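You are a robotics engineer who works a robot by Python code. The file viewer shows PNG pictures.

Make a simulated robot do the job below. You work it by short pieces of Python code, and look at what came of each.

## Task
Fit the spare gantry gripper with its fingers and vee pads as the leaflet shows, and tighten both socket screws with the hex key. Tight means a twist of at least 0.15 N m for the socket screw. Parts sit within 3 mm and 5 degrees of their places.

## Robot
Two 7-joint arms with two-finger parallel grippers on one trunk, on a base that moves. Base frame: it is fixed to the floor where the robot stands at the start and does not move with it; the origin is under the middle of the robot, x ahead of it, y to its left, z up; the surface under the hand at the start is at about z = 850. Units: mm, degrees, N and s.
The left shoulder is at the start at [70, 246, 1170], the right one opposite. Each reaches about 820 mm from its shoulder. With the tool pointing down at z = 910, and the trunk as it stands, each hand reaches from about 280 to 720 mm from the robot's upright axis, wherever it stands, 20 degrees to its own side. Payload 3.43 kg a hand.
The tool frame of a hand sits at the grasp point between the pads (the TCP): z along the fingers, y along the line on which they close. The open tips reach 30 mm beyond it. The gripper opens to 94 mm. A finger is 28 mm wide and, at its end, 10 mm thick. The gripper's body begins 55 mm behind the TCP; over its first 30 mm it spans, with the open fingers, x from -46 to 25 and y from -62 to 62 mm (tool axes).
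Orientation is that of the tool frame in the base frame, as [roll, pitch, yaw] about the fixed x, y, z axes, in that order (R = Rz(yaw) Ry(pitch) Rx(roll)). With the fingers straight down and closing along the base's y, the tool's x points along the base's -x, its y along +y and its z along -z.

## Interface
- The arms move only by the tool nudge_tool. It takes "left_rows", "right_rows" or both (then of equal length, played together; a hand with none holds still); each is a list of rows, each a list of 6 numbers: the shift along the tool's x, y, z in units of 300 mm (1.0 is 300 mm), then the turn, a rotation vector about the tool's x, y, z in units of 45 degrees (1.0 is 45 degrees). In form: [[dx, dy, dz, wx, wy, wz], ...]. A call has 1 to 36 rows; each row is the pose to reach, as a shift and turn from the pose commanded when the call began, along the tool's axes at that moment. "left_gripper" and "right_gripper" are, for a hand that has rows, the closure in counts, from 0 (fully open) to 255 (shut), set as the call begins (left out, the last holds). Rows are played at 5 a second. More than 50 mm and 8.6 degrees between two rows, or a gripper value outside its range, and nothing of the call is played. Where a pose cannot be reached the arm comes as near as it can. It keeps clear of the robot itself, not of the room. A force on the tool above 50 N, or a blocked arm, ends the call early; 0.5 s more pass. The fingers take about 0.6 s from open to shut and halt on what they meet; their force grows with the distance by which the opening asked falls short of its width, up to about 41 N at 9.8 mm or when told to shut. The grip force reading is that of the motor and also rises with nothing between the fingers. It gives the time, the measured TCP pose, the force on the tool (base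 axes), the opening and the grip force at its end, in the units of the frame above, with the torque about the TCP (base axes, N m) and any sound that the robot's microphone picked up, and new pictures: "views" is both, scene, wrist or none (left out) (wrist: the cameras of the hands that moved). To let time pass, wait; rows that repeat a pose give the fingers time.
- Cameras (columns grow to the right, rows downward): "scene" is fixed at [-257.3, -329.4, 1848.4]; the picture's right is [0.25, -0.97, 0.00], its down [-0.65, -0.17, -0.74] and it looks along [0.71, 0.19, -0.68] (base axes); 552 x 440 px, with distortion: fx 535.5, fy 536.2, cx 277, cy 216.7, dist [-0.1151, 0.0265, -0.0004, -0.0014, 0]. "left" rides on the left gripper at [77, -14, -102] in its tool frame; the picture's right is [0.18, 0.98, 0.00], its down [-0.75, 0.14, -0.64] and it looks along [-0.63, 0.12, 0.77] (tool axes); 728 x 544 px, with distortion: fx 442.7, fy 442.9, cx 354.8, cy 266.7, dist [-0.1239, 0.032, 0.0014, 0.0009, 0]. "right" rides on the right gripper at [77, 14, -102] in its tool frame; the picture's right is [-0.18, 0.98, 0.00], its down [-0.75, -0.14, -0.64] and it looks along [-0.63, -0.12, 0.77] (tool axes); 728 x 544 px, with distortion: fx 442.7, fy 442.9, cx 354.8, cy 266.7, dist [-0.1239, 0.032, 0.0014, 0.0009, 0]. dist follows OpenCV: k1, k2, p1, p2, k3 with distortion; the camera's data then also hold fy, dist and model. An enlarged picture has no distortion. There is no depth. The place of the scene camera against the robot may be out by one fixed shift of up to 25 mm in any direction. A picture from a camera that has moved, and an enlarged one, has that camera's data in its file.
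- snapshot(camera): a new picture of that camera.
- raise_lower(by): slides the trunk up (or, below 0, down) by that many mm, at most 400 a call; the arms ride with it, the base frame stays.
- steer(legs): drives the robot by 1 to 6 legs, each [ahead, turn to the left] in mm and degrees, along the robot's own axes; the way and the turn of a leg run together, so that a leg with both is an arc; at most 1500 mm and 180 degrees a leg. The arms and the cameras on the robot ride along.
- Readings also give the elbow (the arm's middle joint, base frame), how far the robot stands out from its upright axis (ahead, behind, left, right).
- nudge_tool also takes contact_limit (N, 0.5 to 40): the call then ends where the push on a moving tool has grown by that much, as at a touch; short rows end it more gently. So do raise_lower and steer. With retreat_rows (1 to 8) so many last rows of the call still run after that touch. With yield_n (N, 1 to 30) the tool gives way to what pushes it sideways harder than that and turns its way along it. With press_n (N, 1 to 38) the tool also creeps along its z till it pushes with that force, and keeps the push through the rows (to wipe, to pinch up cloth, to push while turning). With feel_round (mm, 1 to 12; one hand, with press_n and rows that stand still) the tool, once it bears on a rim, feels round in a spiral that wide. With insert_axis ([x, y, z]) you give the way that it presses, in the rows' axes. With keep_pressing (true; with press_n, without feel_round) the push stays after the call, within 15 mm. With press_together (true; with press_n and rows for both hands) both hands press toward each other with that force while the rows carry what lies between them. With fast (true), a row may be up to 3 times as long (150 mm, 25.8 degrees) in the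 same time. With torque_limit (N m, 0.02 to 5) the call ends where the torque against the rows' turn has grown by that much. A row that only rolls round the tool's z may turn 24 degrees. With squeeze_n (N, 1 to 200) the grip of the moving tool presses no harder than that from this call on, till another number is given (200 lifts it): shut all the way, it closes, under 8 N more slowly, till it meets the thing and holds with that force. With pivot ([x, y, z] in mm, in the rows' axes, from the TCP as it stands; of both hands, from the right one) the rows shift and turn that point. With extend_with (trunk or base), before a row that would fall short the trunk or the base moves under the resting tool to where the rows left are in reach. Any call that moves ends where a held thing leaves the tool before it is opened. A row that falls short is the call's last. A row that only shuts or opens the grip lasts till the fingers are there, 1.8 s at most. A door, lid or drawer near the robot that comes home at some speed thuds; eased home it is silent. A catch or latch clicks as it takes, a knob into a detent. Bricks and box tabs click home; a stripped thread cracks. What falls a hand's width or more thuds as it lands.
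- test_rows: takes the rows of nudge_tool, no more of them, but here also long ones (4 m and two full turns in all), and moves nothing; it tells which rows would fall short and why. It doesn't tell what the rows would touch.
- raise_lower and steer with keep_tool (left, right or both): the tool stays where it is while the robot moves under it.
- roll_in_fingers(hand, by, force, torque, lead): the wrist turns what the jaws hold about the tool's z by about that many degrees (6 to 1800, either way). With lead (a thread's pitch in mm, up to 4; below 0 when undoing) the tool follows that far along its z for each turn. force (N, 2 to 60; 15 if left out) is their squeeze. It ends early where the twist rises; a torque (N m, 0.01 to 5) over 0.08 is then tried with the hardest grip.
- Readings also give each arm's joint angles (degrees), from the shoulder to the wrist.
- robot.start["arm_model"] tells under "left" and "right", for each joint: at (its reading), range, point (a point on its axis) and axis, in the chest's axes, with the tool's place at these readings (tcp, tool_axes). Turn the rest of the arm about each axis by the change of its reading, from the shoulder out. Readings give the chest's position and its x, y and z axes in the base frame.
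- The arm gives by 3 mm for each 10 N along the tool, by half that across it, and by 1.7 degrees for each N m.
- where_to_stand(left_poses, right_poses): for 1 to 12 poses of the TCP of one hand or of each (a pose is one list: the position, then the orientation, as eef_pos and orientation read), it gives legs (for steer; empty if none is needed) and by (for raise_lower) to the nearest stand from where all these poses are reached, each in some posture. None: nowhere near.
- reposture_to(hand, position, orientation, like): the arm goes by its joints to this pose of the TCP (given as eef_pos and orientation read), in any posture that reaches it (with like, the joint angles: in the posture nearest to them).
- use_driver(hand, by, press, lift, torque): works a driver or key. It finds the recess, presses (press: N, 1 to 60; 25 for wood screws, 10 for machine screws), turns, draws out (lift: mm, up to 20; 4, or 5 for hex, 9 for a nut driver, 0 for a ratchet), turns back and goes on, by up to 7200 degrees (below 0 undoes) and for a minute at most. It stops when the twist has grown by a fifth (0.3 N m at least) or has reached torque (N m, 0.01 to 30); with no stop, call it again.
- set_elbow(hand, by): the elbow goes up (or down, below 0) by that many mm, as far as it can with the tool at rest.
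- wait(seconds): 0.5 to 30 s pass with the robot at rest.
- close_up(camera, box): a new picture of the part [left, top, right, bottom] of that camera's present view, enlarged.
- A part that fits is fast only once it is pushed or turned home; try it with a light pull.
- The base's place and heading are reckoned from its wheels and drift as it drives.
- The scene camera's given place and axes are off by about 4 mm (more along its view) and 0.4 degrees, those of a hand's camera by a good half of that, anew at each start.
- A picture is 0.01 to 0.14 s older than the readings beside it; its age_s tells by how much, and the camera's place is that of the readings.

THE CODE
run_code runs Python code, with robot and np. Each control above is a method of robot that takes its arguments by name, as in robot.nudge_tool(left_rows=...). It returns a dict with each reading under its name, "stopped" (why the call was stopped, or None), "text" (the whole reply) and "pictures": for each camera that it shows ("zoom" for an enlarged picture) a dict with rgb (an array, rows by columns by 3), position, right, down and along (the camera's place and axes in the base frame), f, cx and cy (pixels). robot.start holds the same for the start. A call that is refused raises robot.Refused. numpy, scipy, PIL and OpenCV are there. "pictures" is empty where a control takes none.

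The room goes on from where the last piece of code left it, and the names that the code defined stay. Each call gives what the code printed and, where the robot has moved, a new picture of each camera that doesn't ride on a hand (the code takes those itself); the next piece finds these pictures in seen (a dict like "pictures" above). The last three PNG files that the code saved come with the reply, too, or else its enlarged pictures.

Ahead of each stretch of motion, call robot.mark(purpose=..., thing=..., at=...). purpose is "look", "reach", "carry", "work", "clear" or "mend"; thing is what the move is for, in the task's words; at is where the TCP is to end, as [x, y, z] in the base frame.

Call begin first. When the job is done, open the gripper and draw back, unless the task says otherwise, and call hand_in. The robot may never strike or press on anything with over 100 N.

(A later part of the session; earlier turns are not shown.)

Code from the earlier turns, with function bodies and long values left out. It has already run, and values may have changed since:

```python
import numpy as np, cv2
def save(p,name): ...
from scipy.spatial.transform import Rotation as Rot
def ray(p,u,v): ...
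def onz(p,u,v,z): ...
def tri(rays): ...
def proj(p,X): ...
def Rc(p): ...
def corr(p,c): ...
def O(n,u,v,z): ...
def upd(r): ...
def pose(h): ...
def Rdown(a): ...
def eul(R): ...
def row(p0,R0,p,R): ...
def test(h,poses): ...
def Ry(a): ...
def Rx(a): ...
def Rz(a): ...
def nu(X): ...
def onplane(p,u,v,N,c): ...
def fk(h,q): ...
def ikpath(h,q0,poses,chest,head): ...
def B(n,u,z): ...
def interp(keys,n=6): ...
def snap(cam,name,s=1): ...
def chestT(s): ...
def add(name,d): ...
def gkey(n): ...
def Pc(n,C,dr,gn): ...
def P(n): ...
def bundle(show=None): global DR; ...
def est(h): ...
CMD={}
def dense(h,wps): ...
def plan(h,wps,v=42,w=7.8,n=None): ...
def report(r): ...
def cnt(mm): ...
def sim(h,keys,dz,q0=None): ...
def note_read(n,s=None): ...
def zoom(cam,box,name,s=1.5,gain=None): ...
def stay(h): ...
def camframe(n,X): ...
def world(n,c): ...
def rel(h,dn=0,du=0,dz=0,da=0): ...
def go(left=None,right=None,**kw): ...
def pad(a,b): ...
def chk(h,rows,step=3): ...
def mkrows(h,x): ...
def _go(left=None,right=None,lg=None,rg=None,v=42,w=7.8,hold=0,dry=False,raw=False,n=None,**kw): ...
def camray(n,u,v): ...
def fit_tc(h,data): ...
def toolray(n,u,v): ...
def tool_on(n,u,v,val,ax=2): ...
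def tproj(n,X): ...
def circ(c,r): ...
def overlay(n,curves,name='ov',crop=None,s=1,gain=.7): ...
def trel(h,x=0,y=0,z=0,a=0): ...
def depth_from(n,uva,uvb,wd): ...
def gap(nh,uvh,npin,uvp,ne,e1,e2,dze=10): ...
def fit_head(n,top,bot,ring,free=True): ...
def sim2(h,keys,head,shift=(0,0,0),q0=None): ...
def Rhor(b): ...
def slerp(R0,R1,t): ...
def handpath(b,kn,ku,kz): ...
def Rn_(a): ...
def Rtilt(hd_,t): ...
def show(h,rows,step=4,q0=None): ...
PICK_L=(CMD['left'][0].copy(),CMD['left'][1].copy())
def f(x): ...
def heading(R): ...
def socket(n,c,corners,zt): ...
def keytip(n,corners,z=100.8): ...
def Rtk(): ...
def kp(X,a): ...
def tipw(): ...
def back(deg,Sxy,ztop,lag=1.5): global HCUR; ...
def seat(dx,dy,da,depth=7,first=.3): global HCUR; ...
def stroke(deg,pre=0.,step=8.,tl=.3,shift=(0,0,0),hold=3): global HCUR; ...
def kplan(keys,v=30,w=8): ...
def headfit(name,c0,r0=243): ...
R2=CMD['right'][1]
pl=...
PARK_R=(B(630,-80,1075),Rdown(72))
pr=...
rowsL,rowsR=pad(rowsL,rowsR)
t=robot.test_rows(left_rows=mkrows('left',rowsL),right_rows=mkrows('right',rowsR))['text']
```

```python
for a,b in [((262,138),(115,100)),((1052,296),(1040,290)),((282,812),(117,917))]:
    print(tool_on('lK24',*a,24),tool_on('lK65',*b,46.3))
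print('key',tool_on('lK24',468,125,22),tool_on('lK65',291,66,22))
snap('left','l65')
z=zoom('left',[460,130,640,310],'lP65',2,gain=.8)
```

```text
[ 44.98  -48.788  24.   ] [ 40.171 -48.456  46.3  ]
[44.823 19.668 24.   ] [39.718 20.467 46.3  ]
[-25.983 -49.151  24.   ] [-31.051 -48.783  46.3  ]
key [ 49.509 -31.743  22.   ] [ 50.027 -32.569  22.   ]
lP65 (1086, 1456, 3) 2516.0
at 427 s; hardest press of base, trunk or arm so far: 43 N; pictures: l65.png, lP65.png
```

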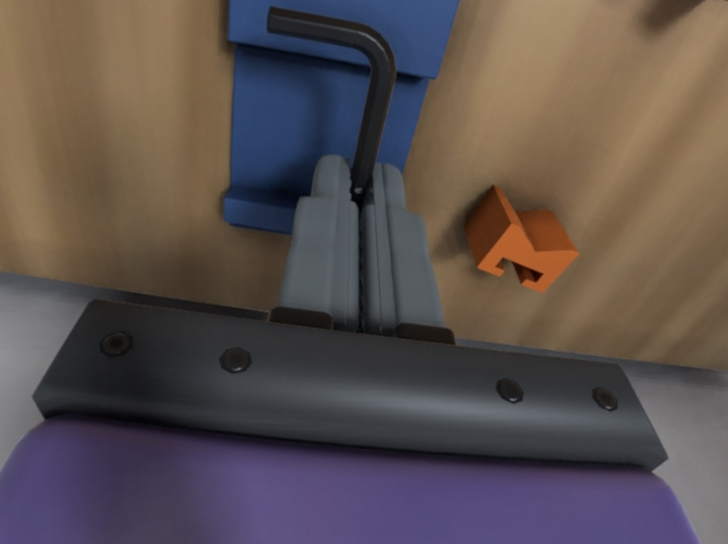

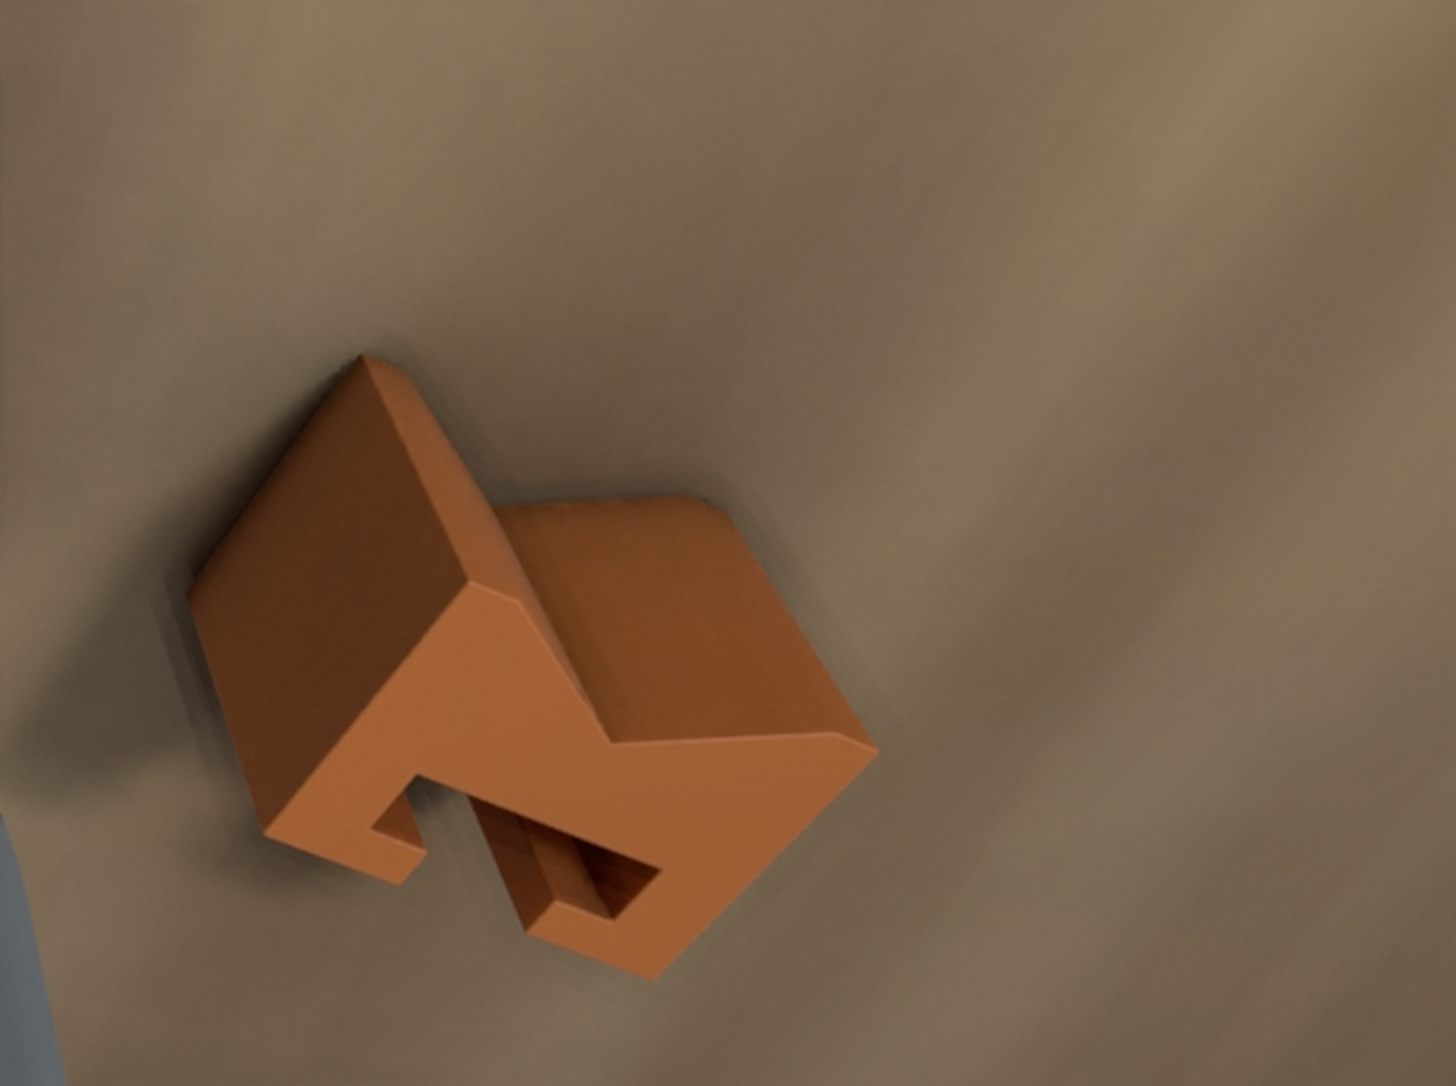

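```python
c={'a':(471,581),'b':(879,750),'c':(264,833),'d':(654,980),'v':(612,742),'s1':(416,774),'s2':(661,869),'s3':(371,829),'s4':(613,920),'n1':(426,850),'n2':(558,901),'n3':(399,885),'n4':(526,932)}
for zt in (29,31):
    q={k:tool_on('lP65',*v,zt) for k,v in c.items()}
    print(zt,'w',np.linalg.norm(q['a']-q['b']).round(2),np.linalg.norm(q['c']-q['d']).round(2),'d',np.linalg.norm(q['a']-q['c']).round(2),np.linalg.norm(q['b']-q['d']).round(2))
    print({k:v[:2].round(1).tolist() for k,v in q.items()})
for zb in (57,59,61): print(zb,tool_on('lP65',362,353,zb),tool_on('lP65',187,594,zb))
P65=CMD['left']
a=trel('left',-5,0.5,12); b=trel('left',-5,0.5,24)
robot.mark(purpose='carry',thing='hex key (set it on its rest)',at=b[0].round().tolist())
rows=[trel('left',-2,0.2,3),trel('left',-4,0.4,7),a]+[trel('left',-5,0.5,z) for z in (15,18,20,21.5,22.5,23.5,24.5,25.5)]
r=go(left=rows,raw=True,contact_limit=3)
z=zoom('left',[230,20,500,260],'lK66',2,gain=.8)
```

```text
29 w 33.34 33.64 d 22.93 23.05
{'a': [-0.3, 58.9], 'b': [-8.2, 91.3], 'c': [-22.6, 53.4], 'd': [-30.6, 86.1], 'v': [-10.8, 73.4], 's1': [-15.8, 61.7], 's2': [-20.7, 81.8], 's3': [-20.9, 60.5], 's4': [-25.7, 80.6], 'n1': [-22.0, 65.0], 'n2': [-24.8, 76.0], 'n3': [-25.4, 64.4], 'n4': [-27.9, 75.0]}
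31 w 33.84 34.14 d 23.27 23.4
{'a': [-1.5, 60.0], 'b': [-9.5, 92.9], 'c': [-24.1, 54.4], 'd': [-32.3, 87.6], 'v': [-12.1, 74.8], 's1': [-17.2, 62.8], 's2': [-22.1, 83.2], 's3': [-22.4, 61.6], 's4': [-27.3, 82.0], 'n1': [-23.5, 66.2], 'n2': [-26.3, 77.3], 'n3': [-26.9, 65.6], 'n4': [-29.5, 76.3]}
57 [ 0.322 58.455 57.   ] [-21.96   53.131  57.   ]
59 [-0.642 59.352 59.   ] [-23.201  53.962  59.   ]
61 [-1.605 60.248 61.   ] [-24.441  54.792  61.   ]
t=429.2 stopped=stopped in row 6 (left hand): the force on the tool changed by as much as was asked; the commanded pose now lies on the row's line, as far along as the tool got
 left: pos [838.6, 127.9, 893.4] cmd [838.6 127.9 893.4] ori [-179.6, 0.0, -114.5] F [1.8, 0.3, 0.8] T [0.05, 0.03, 0.0] open 5.7 grip 41.1 q [116.7, 8.0, 2.9, 81.5, 0.0, -40.9, 91.7] elbow(nu) [ 489.3  425.1 1336.3]
 right: pos [539.6, -337.2, 1074.7] cmd [ 538.3 -336.9 1075. ] ori [179.8, 0.6, -107.5] F [-0.4, 0.2, -0.8] T [0.0, 0.01, -0.02] open 40.0 grip 0.0 q [85.0, 74.1, 100.7, 134.0, -47.6, -116.2, 13.4] elbow(nu) [ 499.7 -389.6 1232.2]
 {"left joints allow a turn about the tool's z of": [310.0, -110.0], 'chest position': [231.9, -19.9, 1237.4], 'hardest press of base, trunk or arm so far': '43 N', 'stops so far': 1, 'stopped in row 6 (left hand)': "the force on the tool changed by as much as was asked; the commanded pose now lies on the row's line, as far along as the tool got"}
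lK66 (1086, 1456, 3) 1894.6
at 429 s; hardest press of base, trunk or arm so far: 43 N; pictures: scene, lK66.png
```

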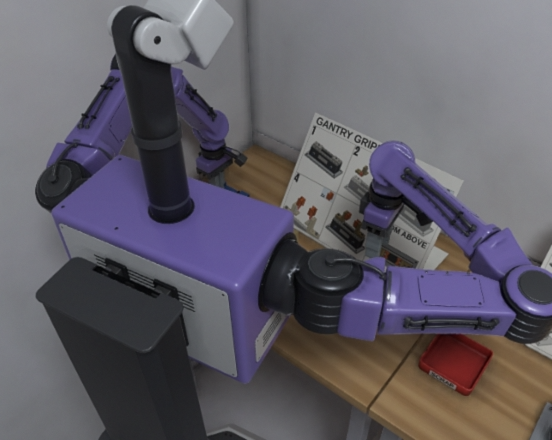

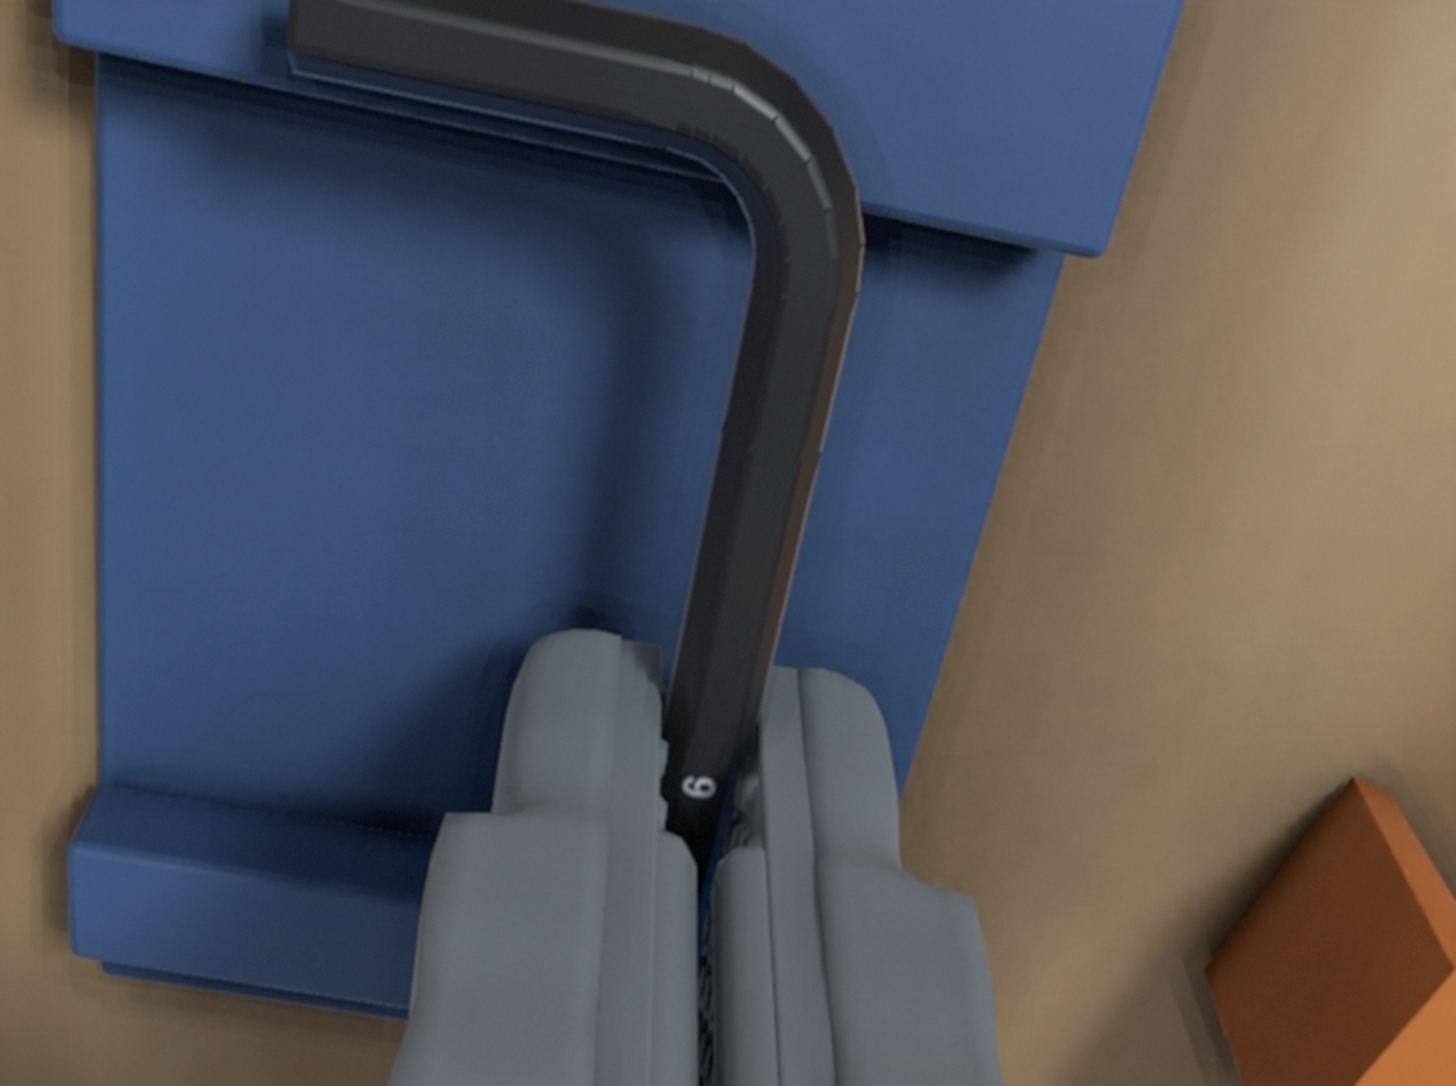

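```python
for zz in (28,30,32):
    print(zz,[tool_on('lK66',*a,zz).round(1).tolist() for a in [(55,38),(1102,255),(72,955),(70,842),(415,900)]])
print([tool_on('lK24',*a,24).round(1).tolist() for a in [(262,138),(1052,296),(282,812),(278,730),(690,795)]])
print([tool_on('lK65',*a,46.3).round(1).tolist() for a in [(115,100),(1040,290),(117,917),(114,815),(425,862)]])
print('floor',tool_on('lK66',100,787,40),tool_on('lK66',100,787,38))
```

```text
28 [[47.6, -47.9, 28.0], [47.2, 19.7, 28.0], [-22.4, -48.3, 28.0], [-11.1, -48.2, 28.0], [-11.6, -20.2, 28.0]]
30 [[47.1, -48.4, 30.0], [46.8, 20.2, 30.0], [-24.0, -48.8, 30.0], [-12.4, -48.8, 30.0], [-12.9, -20.3, 30.0]]
32 [[46.7, -48.9, 32.0], [46.3, 20.7, 32.0], [-25.5, -49.4, 32.0], [-13.8, -49.3, 32.0], [-14.3, -20.4, 32.0]]
[[45.0, -48.8, 24.0], [44.8, 19.7, 24.0], [-26.0, -49.2, 24.0], [-14.6, -49.3, 24.0], [-15.0, -3.4, 24.0]]
[[40.2, -48.5, 46.3], [39.7, 20.5, 46.3], [-31.1, -48.8, 46.3], [-19.7, -49.0, 46.3], [-19.6, -20.5, 46.3]]
floor [-13.043 -48.675  40.   ] [-11.78  -48.192  38.   ]
at 429 s; hardest press of base, trunk or arm so far: 43 N; pictures: none, as the robot has not moved
```

```python
rows=[trel('left',1.8,0,-0.5),trel('left',3.5,0.3,0),trel('left',3.5,0.3,1.5)]+[trel('left',3.5,0.3,z) for z in (3,4.5,5.5,6.5,7.5,8.5)]
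r=go(left=rows,raw=True,contact_limit=3)
z=zoom('left',[230,20,500,260],'lK67',2,gain=.8)
```

```text
t=431.8 stopped=stopped in row 9 (left hand): the force on the tool changed by as much as was asked; the commanded pose now lies on the row's line, as far along as the tool got
 left: pos [836.9, 124.7, 886.7] cmd [836.9 124.7 886.7] ori [-179.6, -0.1, -114.5] F [-0.7, -0.3, 1.2] T [-0.05, 0.06, -0.01] open 5.7 grip 41.1 q [115.8, 7.5, 3.1, 81.2, 0.1, -40.2, 91.7] elbow(nu) [ 492.   426.  1332.8]
 right: pos [539.5, -337.3, 1074.7] cmd [ 538.3 -336.9 1075. ] ori [179.8, 0.6, -107.5] F [-0.8, -0.1, -0.3] T [0.0, -0.01, 0.0] open 40.0 grip 0.0 q [85.0, 74.1, 100.7, 134.0, -47.6, -116.2, 13.4] elbow(nu) [ 499.7 -389.6 1232.2]
 {"left joints allow a turn about the tool's z of": [310.0, -110.0], 'chest position': [231.8, -20.0, 1237.4], 'hardest press of base, trunk or arm so far': '43 N', 'stops so far': 1, 'stopped in row 9 (left hand)': "the force on the tool changed by as much as was asked; the commanded pose now lies on the row's line, as far along as the tool got"}
lK67 (1086, 1456, 3) 1894.6
at 432 s; hardest press of base, trunk or arm so far: 43 N; pictures: scene, lK67.png
```

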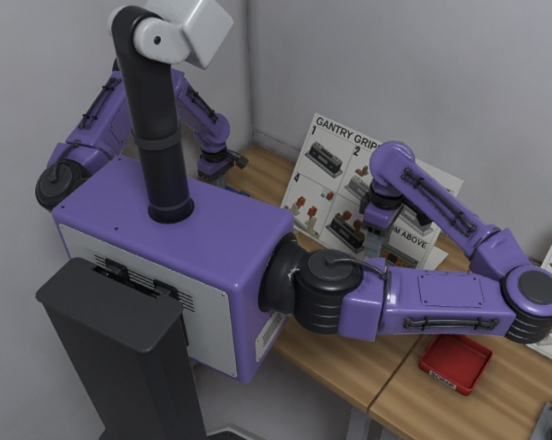

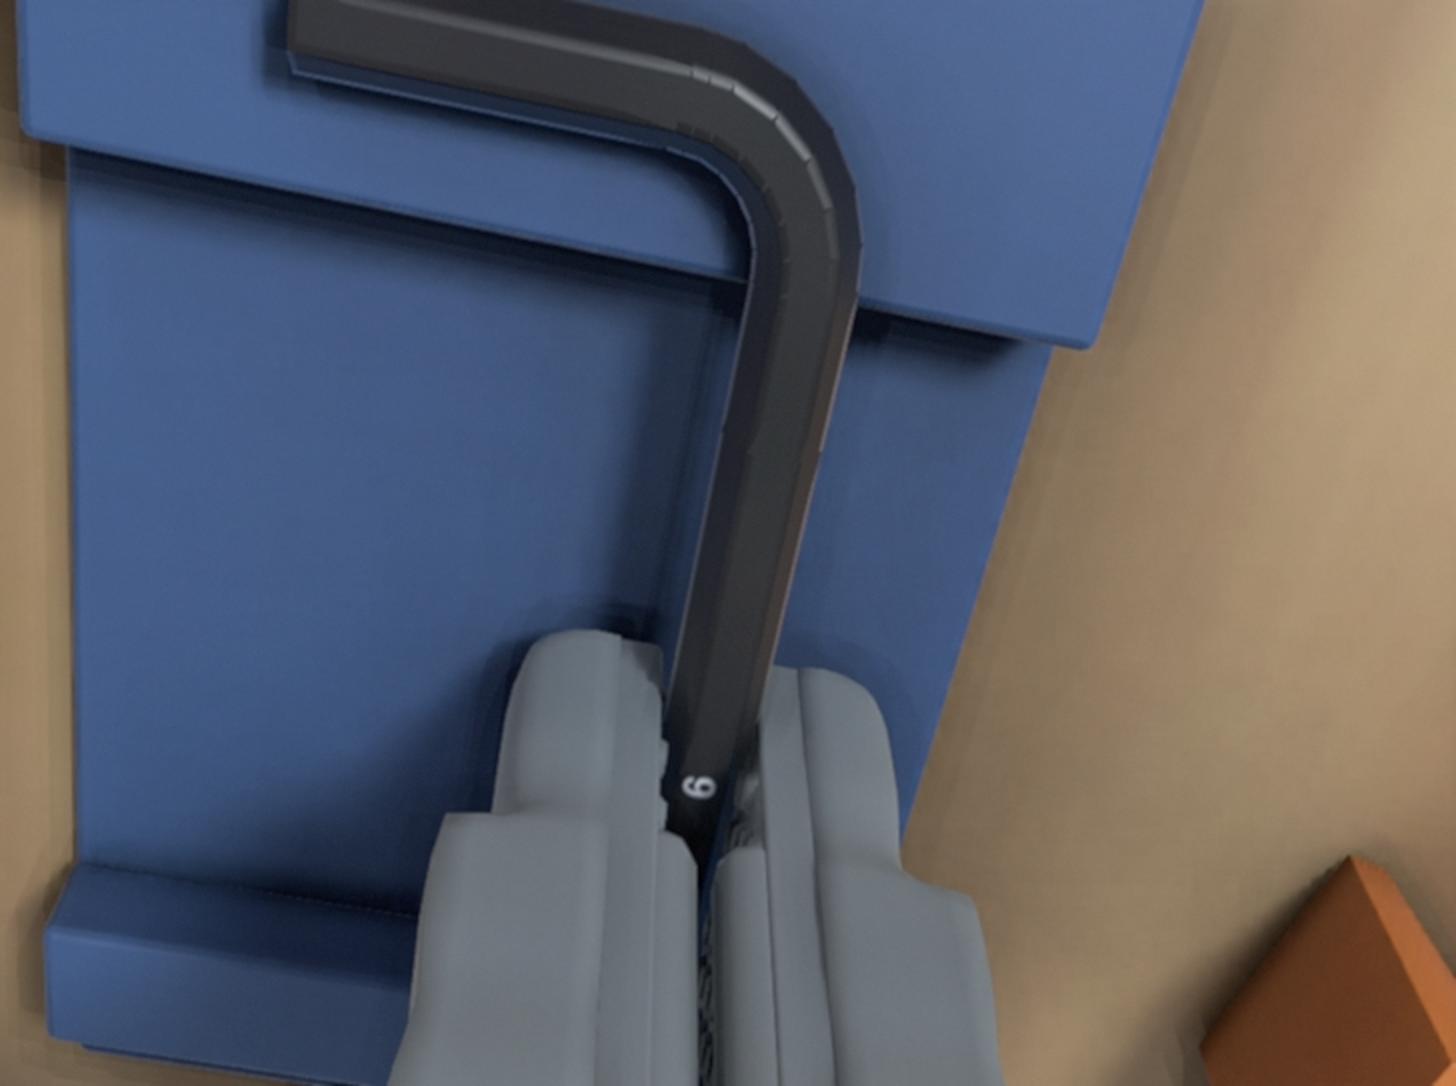

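```python
p,R=P65
Rg=R@Rz(13.7); cen=p+R@np.array([-16.85,73.7,31])
G2=(cen-Rg@np.array([-4.5,0,9.5]),Rg); print(nu(G2[0]),heading(Rg))
robot.mark(purpose='clear',thing='hex key',at=rel('left',0,0,30)[0].round().tolist())
pre=(G2[0]+[0,0,26],Rg)
pl=plan('left',[trel('left',0,0,-22),((CMD['left'][0]+G2[0])/2+[0,0,48],slerp(CMD['left'][1],Rg,.5)),pre],v=24)
rows=[CMD['left']]*2+pl
for k in rows: print(nu(k[0]))
show('left',rows,4)
robot.mark(purpose='reach',thing='vee pad (near one), after letting go of the hex key',at=pre[0].round().tolist())
r=go(left=rows,raw=True,lg=cnt(50))
snap('left','l68')
z=zoom('left',[260,90,460,260],'lP68',2,gain=.8)
```

```text
[633.7 475.7 887.8] 51.7
[707.7 465.  886.7]
[707.7 465.  886.7]
[707.7 465.  895.6]
[706.7 465.1 913.1]
[691.1 467.4 928.2]
[670.6 470.4 935.2]
[650.  473.3 928.5]
[638.7 475.  919.2]
[633.7 475.7 913.8]
   [707.7 465.  886.7] [115.   7.   3.  81.   0. -41.  92.] 0.0 elbow [ 494.9  426.2 1333.5] wrist [ 707.7  465.  1076.7]
   [691.1 467.4 928.2] [124.   9.   3.  89.  -1. -42.  89.] 0.0 elbow [ 475.2  430.3 1372.7] wrist [ 691.1  467.4 1118.2]
   [633.7 475.7 913.8] [128.  13.   0. 101. -10. -32.  79.] 0.0 elbow [ 457.5  447.9 1388.3] wrist [ 633.7  475.7 1103.8]
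t=434.6 stopped=None
 left: pos [774.5, 164.7, 911.6] cmd [774.8 166.  913.8] ori [-179.9, 0.3, -128.5] F [-0.5, 0.2, -0.2] T [-0.04, 0.01, -0.03] open 50.5 grip 0.0 q [128.1, 11.8, -0.2, 101.8, -8.7, -30.6, 77.5] elbow(nu) [ 458.5  441.8 1390. ]
 right: pos [539.7, -337.1, 1074.8] cmd [ 538.3 -336.9 1075. ] ori [179.8, 0.6, -107.5] F [0.2, -0.1, 0.9] T [0.0, 0.02, -0.01] open 40.0 grip 0.0 q [85.0, 74.1, 100.7, 134.0, -47.6, -116.2, 13.4] elbow(nu) [ 499.7 -389.6 1232.2]
 {"left joints allow a turn about the tool's z of": [300.0, -140.0], 'chest position': [232.0, -19.7, 1237.4], 'hardest press of base, trunk or arm so far': '43 N', 'stops so far': 1}
lP68 (1086, 1456, 3) 2745.4
at 435 s; hardest press of base, trunk or arm so far: 43 N; pictures: scene, l68.png, lP68.png
```

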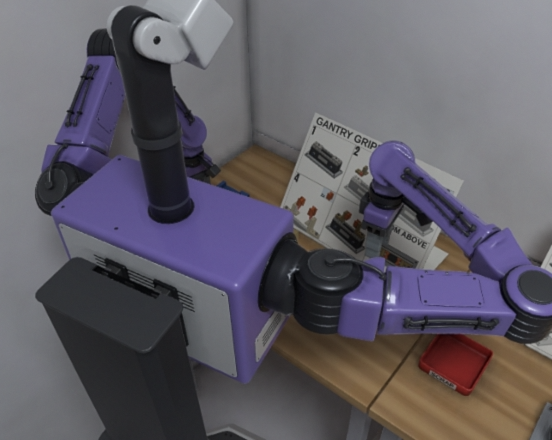

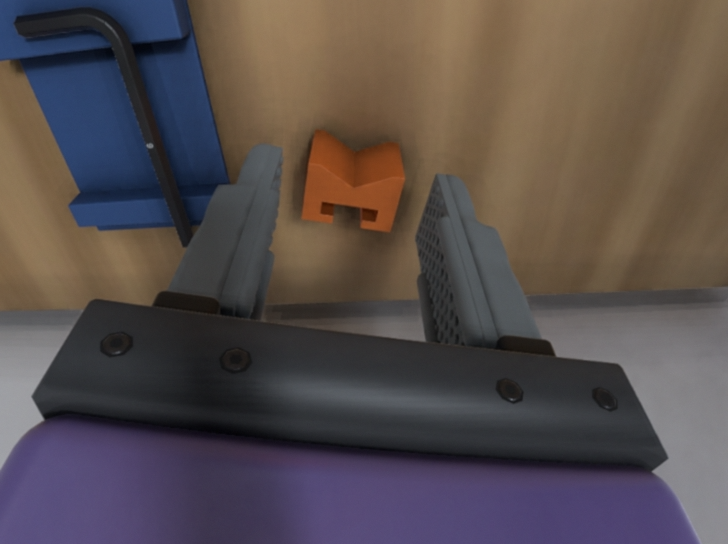

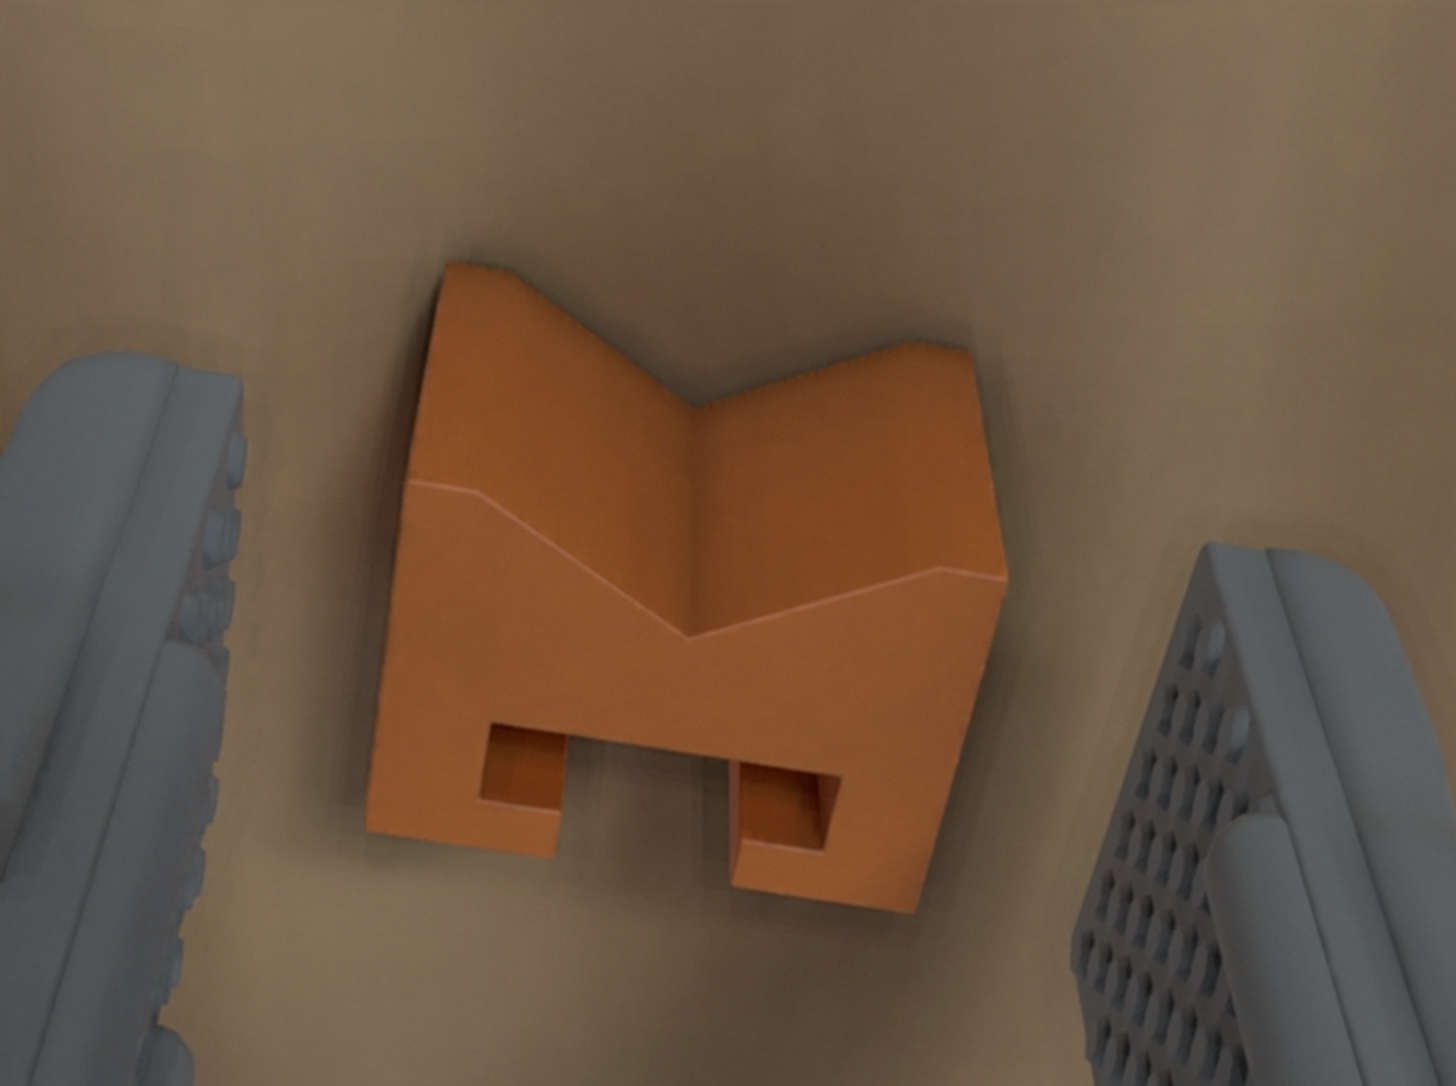

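```python
def padfit(n,c,W=34.):
    from scipy.optimize import brentq
    f=lambda z:(np.linalg.norm(tool_on(n,*c['a'],z)-tool_on(n,*c['b'],z))+np.linalg.norm(tool_on(n,*c['c'],z)-tool_on(n,*c['d'],z)))/2-W
    z=brentq(f,-20,150); q={k:tool_on(n,*v,z) for k,v in c.items()}
    cen=np.mean([q[k] for k in 'abcd'],0); w=q['b']-q['a']+q['d']-q['c']; l=q['a']+q['b']-q['c']-q['d']
    print('top z',round(z,1),'centre',cen.round(2),'yaw by width',np.degrees(np.arctan2(-w[0],w[1])).round(2),'by depth',np.degrees(np.arctan2(l[1],l[0])).round(2),'depth',(np.linalg.norm(l)/2).round(2))
    print({k:v[:2].round(2).tolist() for k,v in q.items()}); return cen,np.degrees(np.arctan2(-w[0],w[1])),q
cen,yw,q=padfit('lP68',{'a':(408,480),'b':(1007,580),'c':(366,830),'d':(914,912),'v':(690,637),'s1':(492,722),'s2':(842,776),'s3':(480,799),'s4':(824,851),'n1':(559,811),'n2':(743,839),'n3':(553,857),'n4':(733,885)})
for zb in (28,30): print(tool_on('lP68',447,262,cen[2]+zb),tool_on('lP68',969,351,cen[2]+zb))
print('fingers',tool_on('lP68',242,378,30),tool_on('lP68',1208,544,30))
```

```text
top z 34.9 centre [-4.82 -0.06 34.92] yaw by width -0.18 by depth -0.35 depth 23.34
{'a': [6.83, -17.14], 'b': [6.88, 16.87], 'c': [-16.57, -16.98], 'd': [-16.41, 17.0], 'v': [0.02, -0.09], 's1': [-7.66, -10.51], 's2': [-7.55, 10.5], 's3': [-13.1, -10.49], 's4': [-12.99, 10.58], 'n1': [-13.08, -5.71], 'n2': [-13.04, 5.56], 'n3': [-16.44, -5.57], 'n4': [-16.47, 5.61]}
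[  7.761 -17.117  62.92 ] [ 8.015 16.518 62.92 ]
[  6.92  -17.157  64.92 ] [ 7.177 16.881 64.92 ]
fingers [ 13.499 -26.147  30.   ] [13.484 25.913 30.   ]
at 435 s; hardest press of base, trunk or arm so far: 43 N; pictures: none, as the robot has not moved
```

```python
tg=trel('left',-0.2,0,25.0,-0.2)
robot.mark(purpose='reach',thing='vee pad (near one)',at=tg[0].round().tolist())
r=go(left=[tg],v=14,lg=cnt(44))
r=go(left=[CMD['left']],raw=True,lg=255,squeeze_n=30)
z=zoom('left',[260,130,460,300],'lP69',2,gain=.8)
```

```text
t=435.7 stopped=None
 left: pos [773.7, 165.0, 888.5] cmd [774.9 166.2 888.8] ori [179.9, 0.2, -127.9] F [0.7, 0.2, -0.2] T [0.0, 0.0, 0.02] open 44.4 grip 0.0 q [123.9, 11.5, 0.0, 99.6, -8.8, -28.4, 77.1] elbow(nu) [ 469.6  442.7 1370.2]
 right: pos [539.5, -337.2, 1074.8] cmd [ 538.3 -336.9 1075. ] ori [179.8, 0.6, -107.5] F [-0.6, 1.1, -0.5] T [0.01, -0.01, -0.01] open 40.0 grip 0.1 q [85.0, 74.2, 100.7, 134.0, -47.6, -116.2, 13.4] elbow(nu) [ 499.7 -389.6 1232.2]
 {"left joints allow a turn about the tool's z of": [300.0, -140.0], 'chest position': [231.9, -19.9, 1237.4], 'hardest press of base, trunk or arm so far': '43 N', 'stops so far': 1}
t=436.9 stopped=None
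 left: pos [774.1, 164.8, 888.1] cmd [774.9 166.2 888.8] ori [179.9, 0.3, -127.9] F [-0.4, -0.3, 0.5] T [0.0, -0.01, 0.06] open 33.4 grip 24.5 q [123.8, 11.5, 0.0, 99.4, -8.8, -28.4, 77.1] elbow(nu) [ 469.6  442.7 1370.2]
 right: pos [539.6, -337.2, 1074.8] cmd [ 538.3 -336.9 1075. ] ori [179.8, 0.6, -107.5] F [-1.2, 0.0, -0.6] T [0.02, -0.01, -0.02] open 40.0 grip 0.1 q [85.0, 74.1, 100.7, 134.0, -47.6, -116.2, 13.4] elbow(nu) [ 499.7 -389.6 1232.2]
 {'left_mean force': [0.16, 0.04, 0.24], 'right_mean force': [0.15, 0.21, -0.04], "left joints allow a turn about the tool's z of": [300.0, -140.0], 'chest position': [231.9, -19.9, 1237.4], 'hardest press of base, trunk or arm so far': '43 N', 'stops so far': 1}
lP69 (1086, 1456, 3) 2779.4
at 437 s; hardest press of base, trunk or arm so far: 43 N; pictures: scene, lP69.png
```

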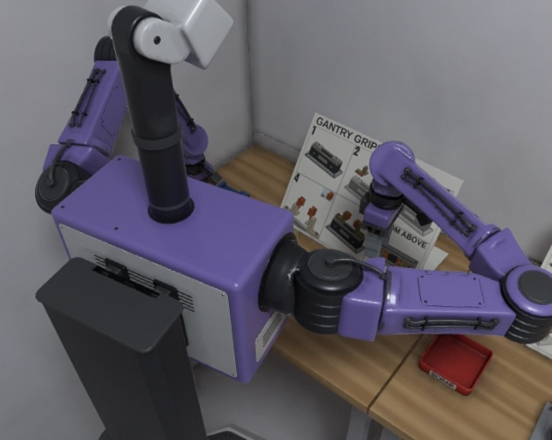

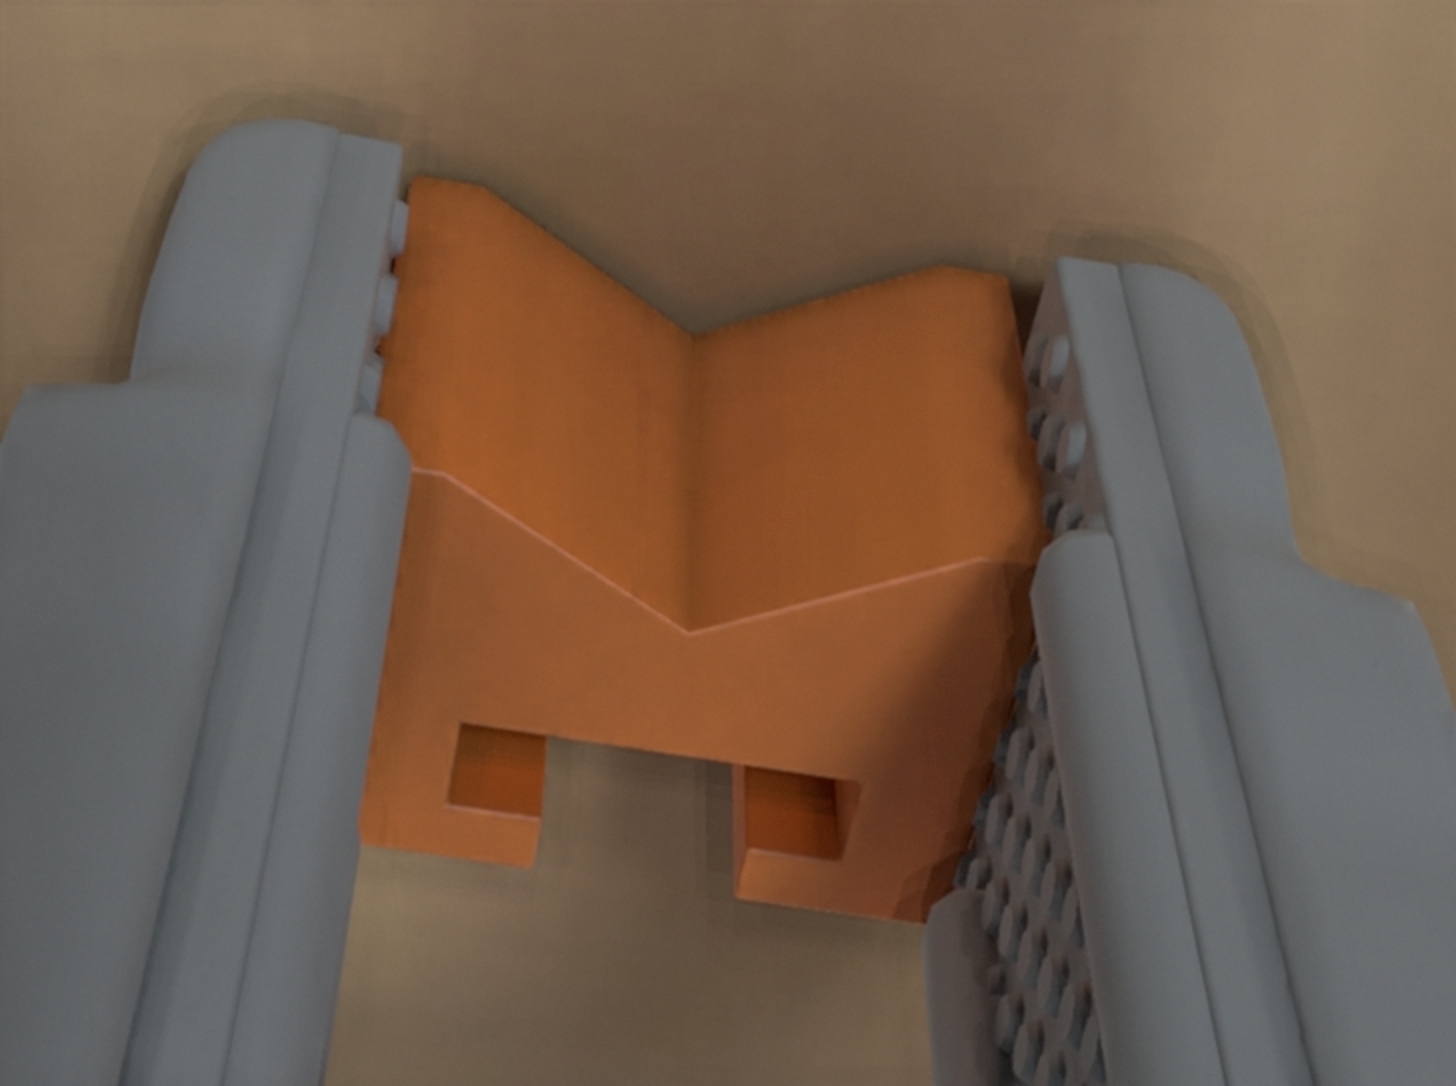

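```python
from scipy.optimize import least_squares
PADM={'v':(4.84,0,0),'s1':(-2.8,-10.5,0),'s2':(-2.8,10.5,0),'s3':(-8.22,-10.53,0),'s4':(-8.22,10.53,0),'n1':(-8.24,-5.62,0),'n2':(-8.24,5.62,0),'n3':(-11.65,-5.6,0),'n4':(-11.65,5.6,0),'t1':(11.67,-13.3,0),'t2':(11.67,13.3,0),'vb':(4.84,0,30),'ab':(11.67,-17,30),'bb':(11.67,17,30),'a':(11.67,-17,0),'b':(11.67,17,0),'c':(-11.65,-17,0),'d':(-11.65,17,0)}
def pnp(n,M,c,x0,free=(0,1,2,3,4,5)):
    x0=np.array(x0,float); fr=list(free)
    def f(p):
        x=x0.copy(); x[fr]=p; Rm=Rot.from_rotvec(np.radians(x[3:])).as_matrix()
        return np.concatenate([np.array(tproj(n,x[:3]+Rm@np.array(M[k])))[:2].ravel()-np.array(v) for k,v in c.items()])
    s=least_squares(f,x0[fr]); x=x0.copy(); x[fr]=s.x; print(n,'pose',x.round(2),'rms',np.sqrt((s.fun**2).mean()).round(2)); return x
c69={'v':(690,633),'s1':(461,722),'s2':(861,781),'s3':(447,804),'s4':(840,859),'n1':(539,818),'n2':(750,849),'n3':(532,868),'n4':(738,897),'vb':(694,335),'ab':(412,177),'bb':(1007,277)}
x69=pnp('lP69',PADM,c69,[-4.5,0,10,0,0,0]); pnp('lP69',PADM,c69,[-4.5,0,10,0,0,0],(0,1,2,5))
Rl=Rdown(65.2)
tg=(B(601,240,1042),Rl)
robot.mark(purpose='carry',thing='vee pad (to the left finger\'s rail)',at=B(601,203,1000).round().tolist())
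wp=[rel('left',0,0,30),(B(622,420,1010),slerp(CMD['left'][1],Rl,.4)),(B(606,320,1046),Rl),tg]
rows=plan('left',wp,v=38); 
for k in rows: print(nu(k[0]))
show('left',rows,3)
r=go(left=rows,raw=True,hold=1)
snap('left','l70')
z=zoom('left',[260,10,460,200],'lP70',2,gain=.8)
```

```text
lP69 pose [-4.73 -0.02  9.72 -0.07  0.28 -0.19] rms 0.92
lP69 pose [-4.54 -0.03  9.53  0.    0.   -0.1 ] rms 1.03
[633.8 475.9 903.2]
[633.5 474.4 931.8]
[630.4 460.7 964.6]
[625.8 439.1 992.8]
[ 620.5  411.9 1015.4]
[ 614.8  380.5 1031.8]
[ 609.4  346.8 1042.8]
[ 605.1  311.5 1046. ]
[ 602.4  275.7 1045.3]
[ 601.3  251.9 1043.5]
[ 601.  240. 1042.]
   [633.5 474.4 931.8] [131.  12.  -1. 103.  -7. -33.  78.] 0.0 elbow [ 450.9  442.1 1401.7] wrist [ 633.5  474.4 1121.8]
   [ 620.5  411.9 1015.4] [147.   5.   3. 114.   0. -40.  90.] 0.0 elbow [ 407.8  394.  1464.7] wrist [ 620.5  411.9 1205.4]
   [ 605.1  311.5 1046. ] [156.  -6.  15. 119.  10. -42. 106.] 0.0 elbow [ 383.9  328.7 1488. ] wrist [ 605.1  311.5 1236. ]
   [ 601.  240. 1042.] [157. -13.  24. 117.  14. -42. 113.] 0.0 elbow [ 384.   288.4 1483.7] wrist [ 601.  240. 1232.]
t=439.6 stopped=None
 left: pos [644.7, -35.9, 1040.7] cmd [ 646.2  -34.2 1042. ] ori [-180.0, 0.2, -114.6] F [-0.5, -0.2, 0.2] T [-0.02, 0.01, -0.03] open 33.4 grip 25.2 q [156.3, -11.4, 24.7, 117.8, 10.1, -41.8, 116.6] elbow(nu) [ 384.2  294.1 1481.4]
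 right: pos [539.6, -337.3, 1074.7] cmd [ 538.3 -336.9 1075. ] ori [179.8, 0.6, -107.5] F [-0.1, -0.6, 0.1] T [0.0, -0.03, 0.02] open 40.0 grip 0.0 q [85.0, 74.1, 100.7, 134.0, -47.6, -116.2, 13.4] elbow(nu) [ 499.7 -389.6 1232.2]
 {"left joints allow a turn about the tool's z of": [360.0, -30.0], 'chest position': [232.0, -20.0, 1237.3], 'hardest press of base, trunk or arm so far': '43 N', 'stops so far': 1}
lP70 (1086, 1456, 3) 2365.6
at 440 s; hardest press of base, trunk or arm so far: 43 N; pictures: scene, l70.png, lP70.png
```

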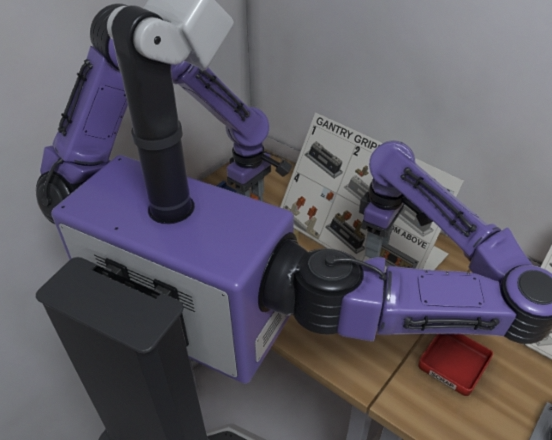

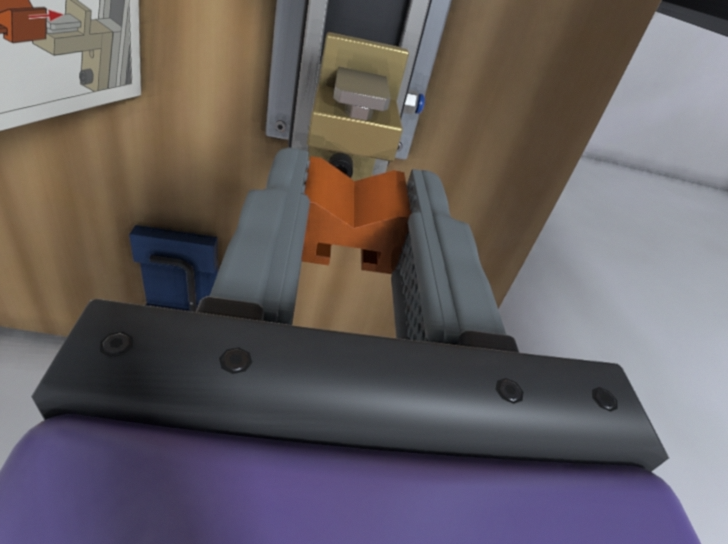

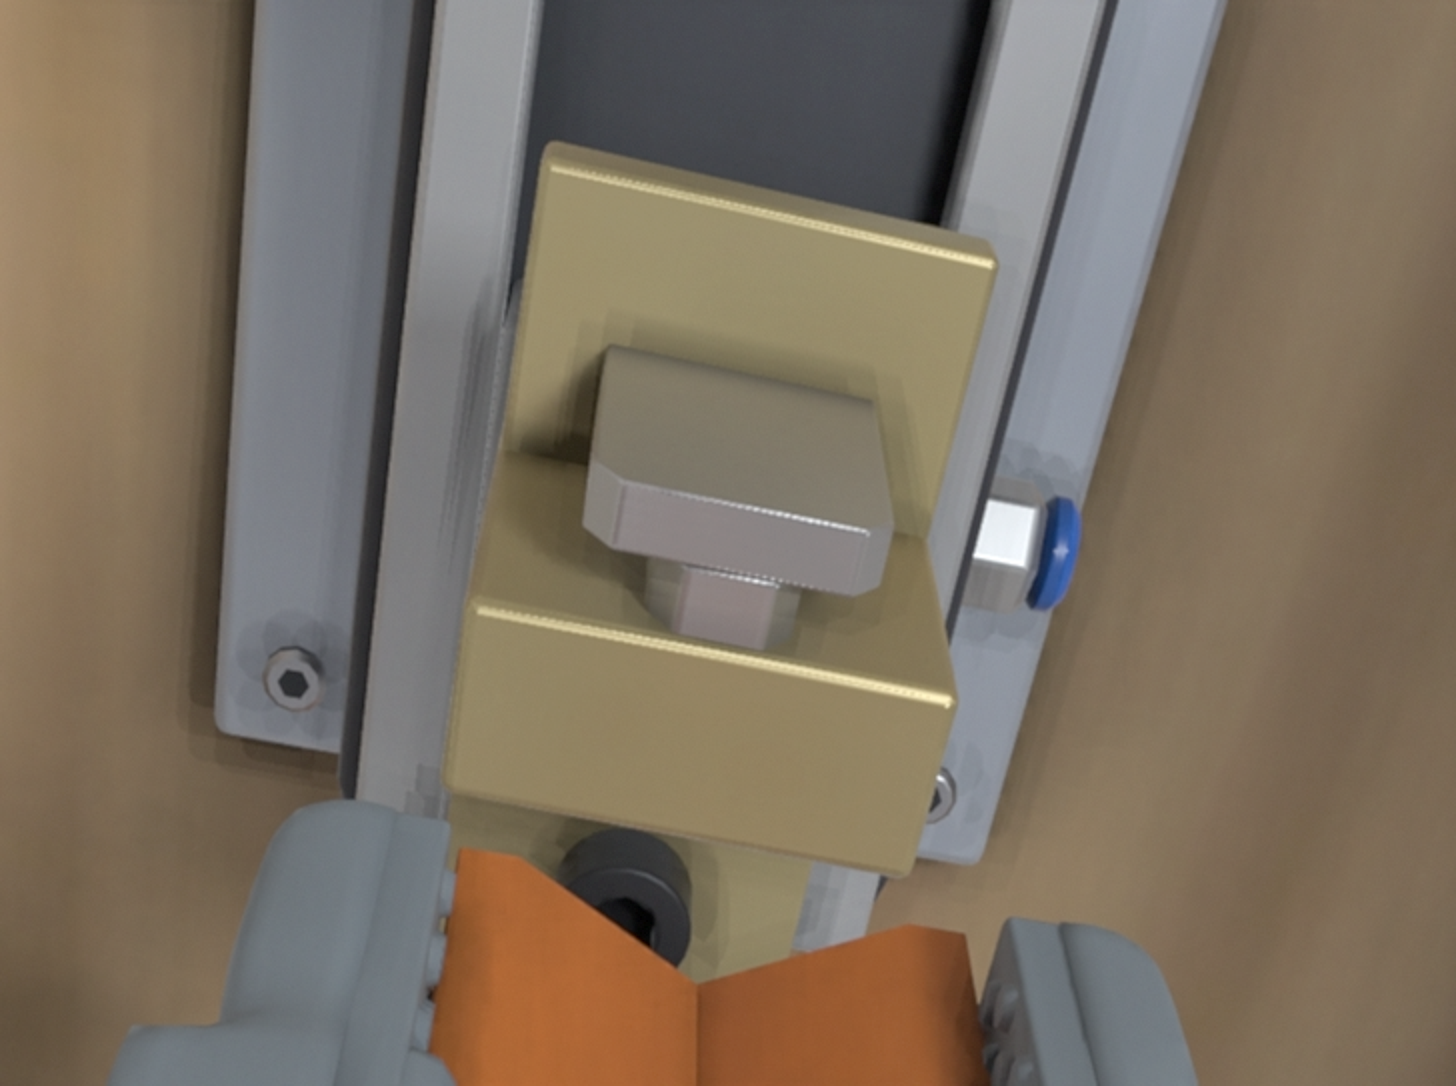

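```python
z=zoom('left',[300,25,420,165],'lP71',2,gain=.8)
T={'u1':(466,601),'u2':(958,702),'u3':(444,790),'u4':(909,879)}
print(depth_from('lP70',T['u1'],T['u2'],34),depth_from('lP70',T['u3'],T['u4'],34))
print('ledge front',depth_from('lP70',(541,163),(999,263),34),'ledge back',depth_from('lP70',(503,450),(927,537),34))
```

```text
lP71 (1086, 1456, 3) 3214.2
(52.96346608095061, array([17.93, -2.04, 52.96])) (54.13274618876949, array([ 3.89, -2.01, 54.13]))
ledge front (84.84866141696156, array([38.33, -1.55, 84.85])) ledge back (86.4074582420431, array([17.61, -1.72, 86.41]))
at 440 s; hardest press of base, trunk or arm so far: 43 N; pictures: lP71.png
```

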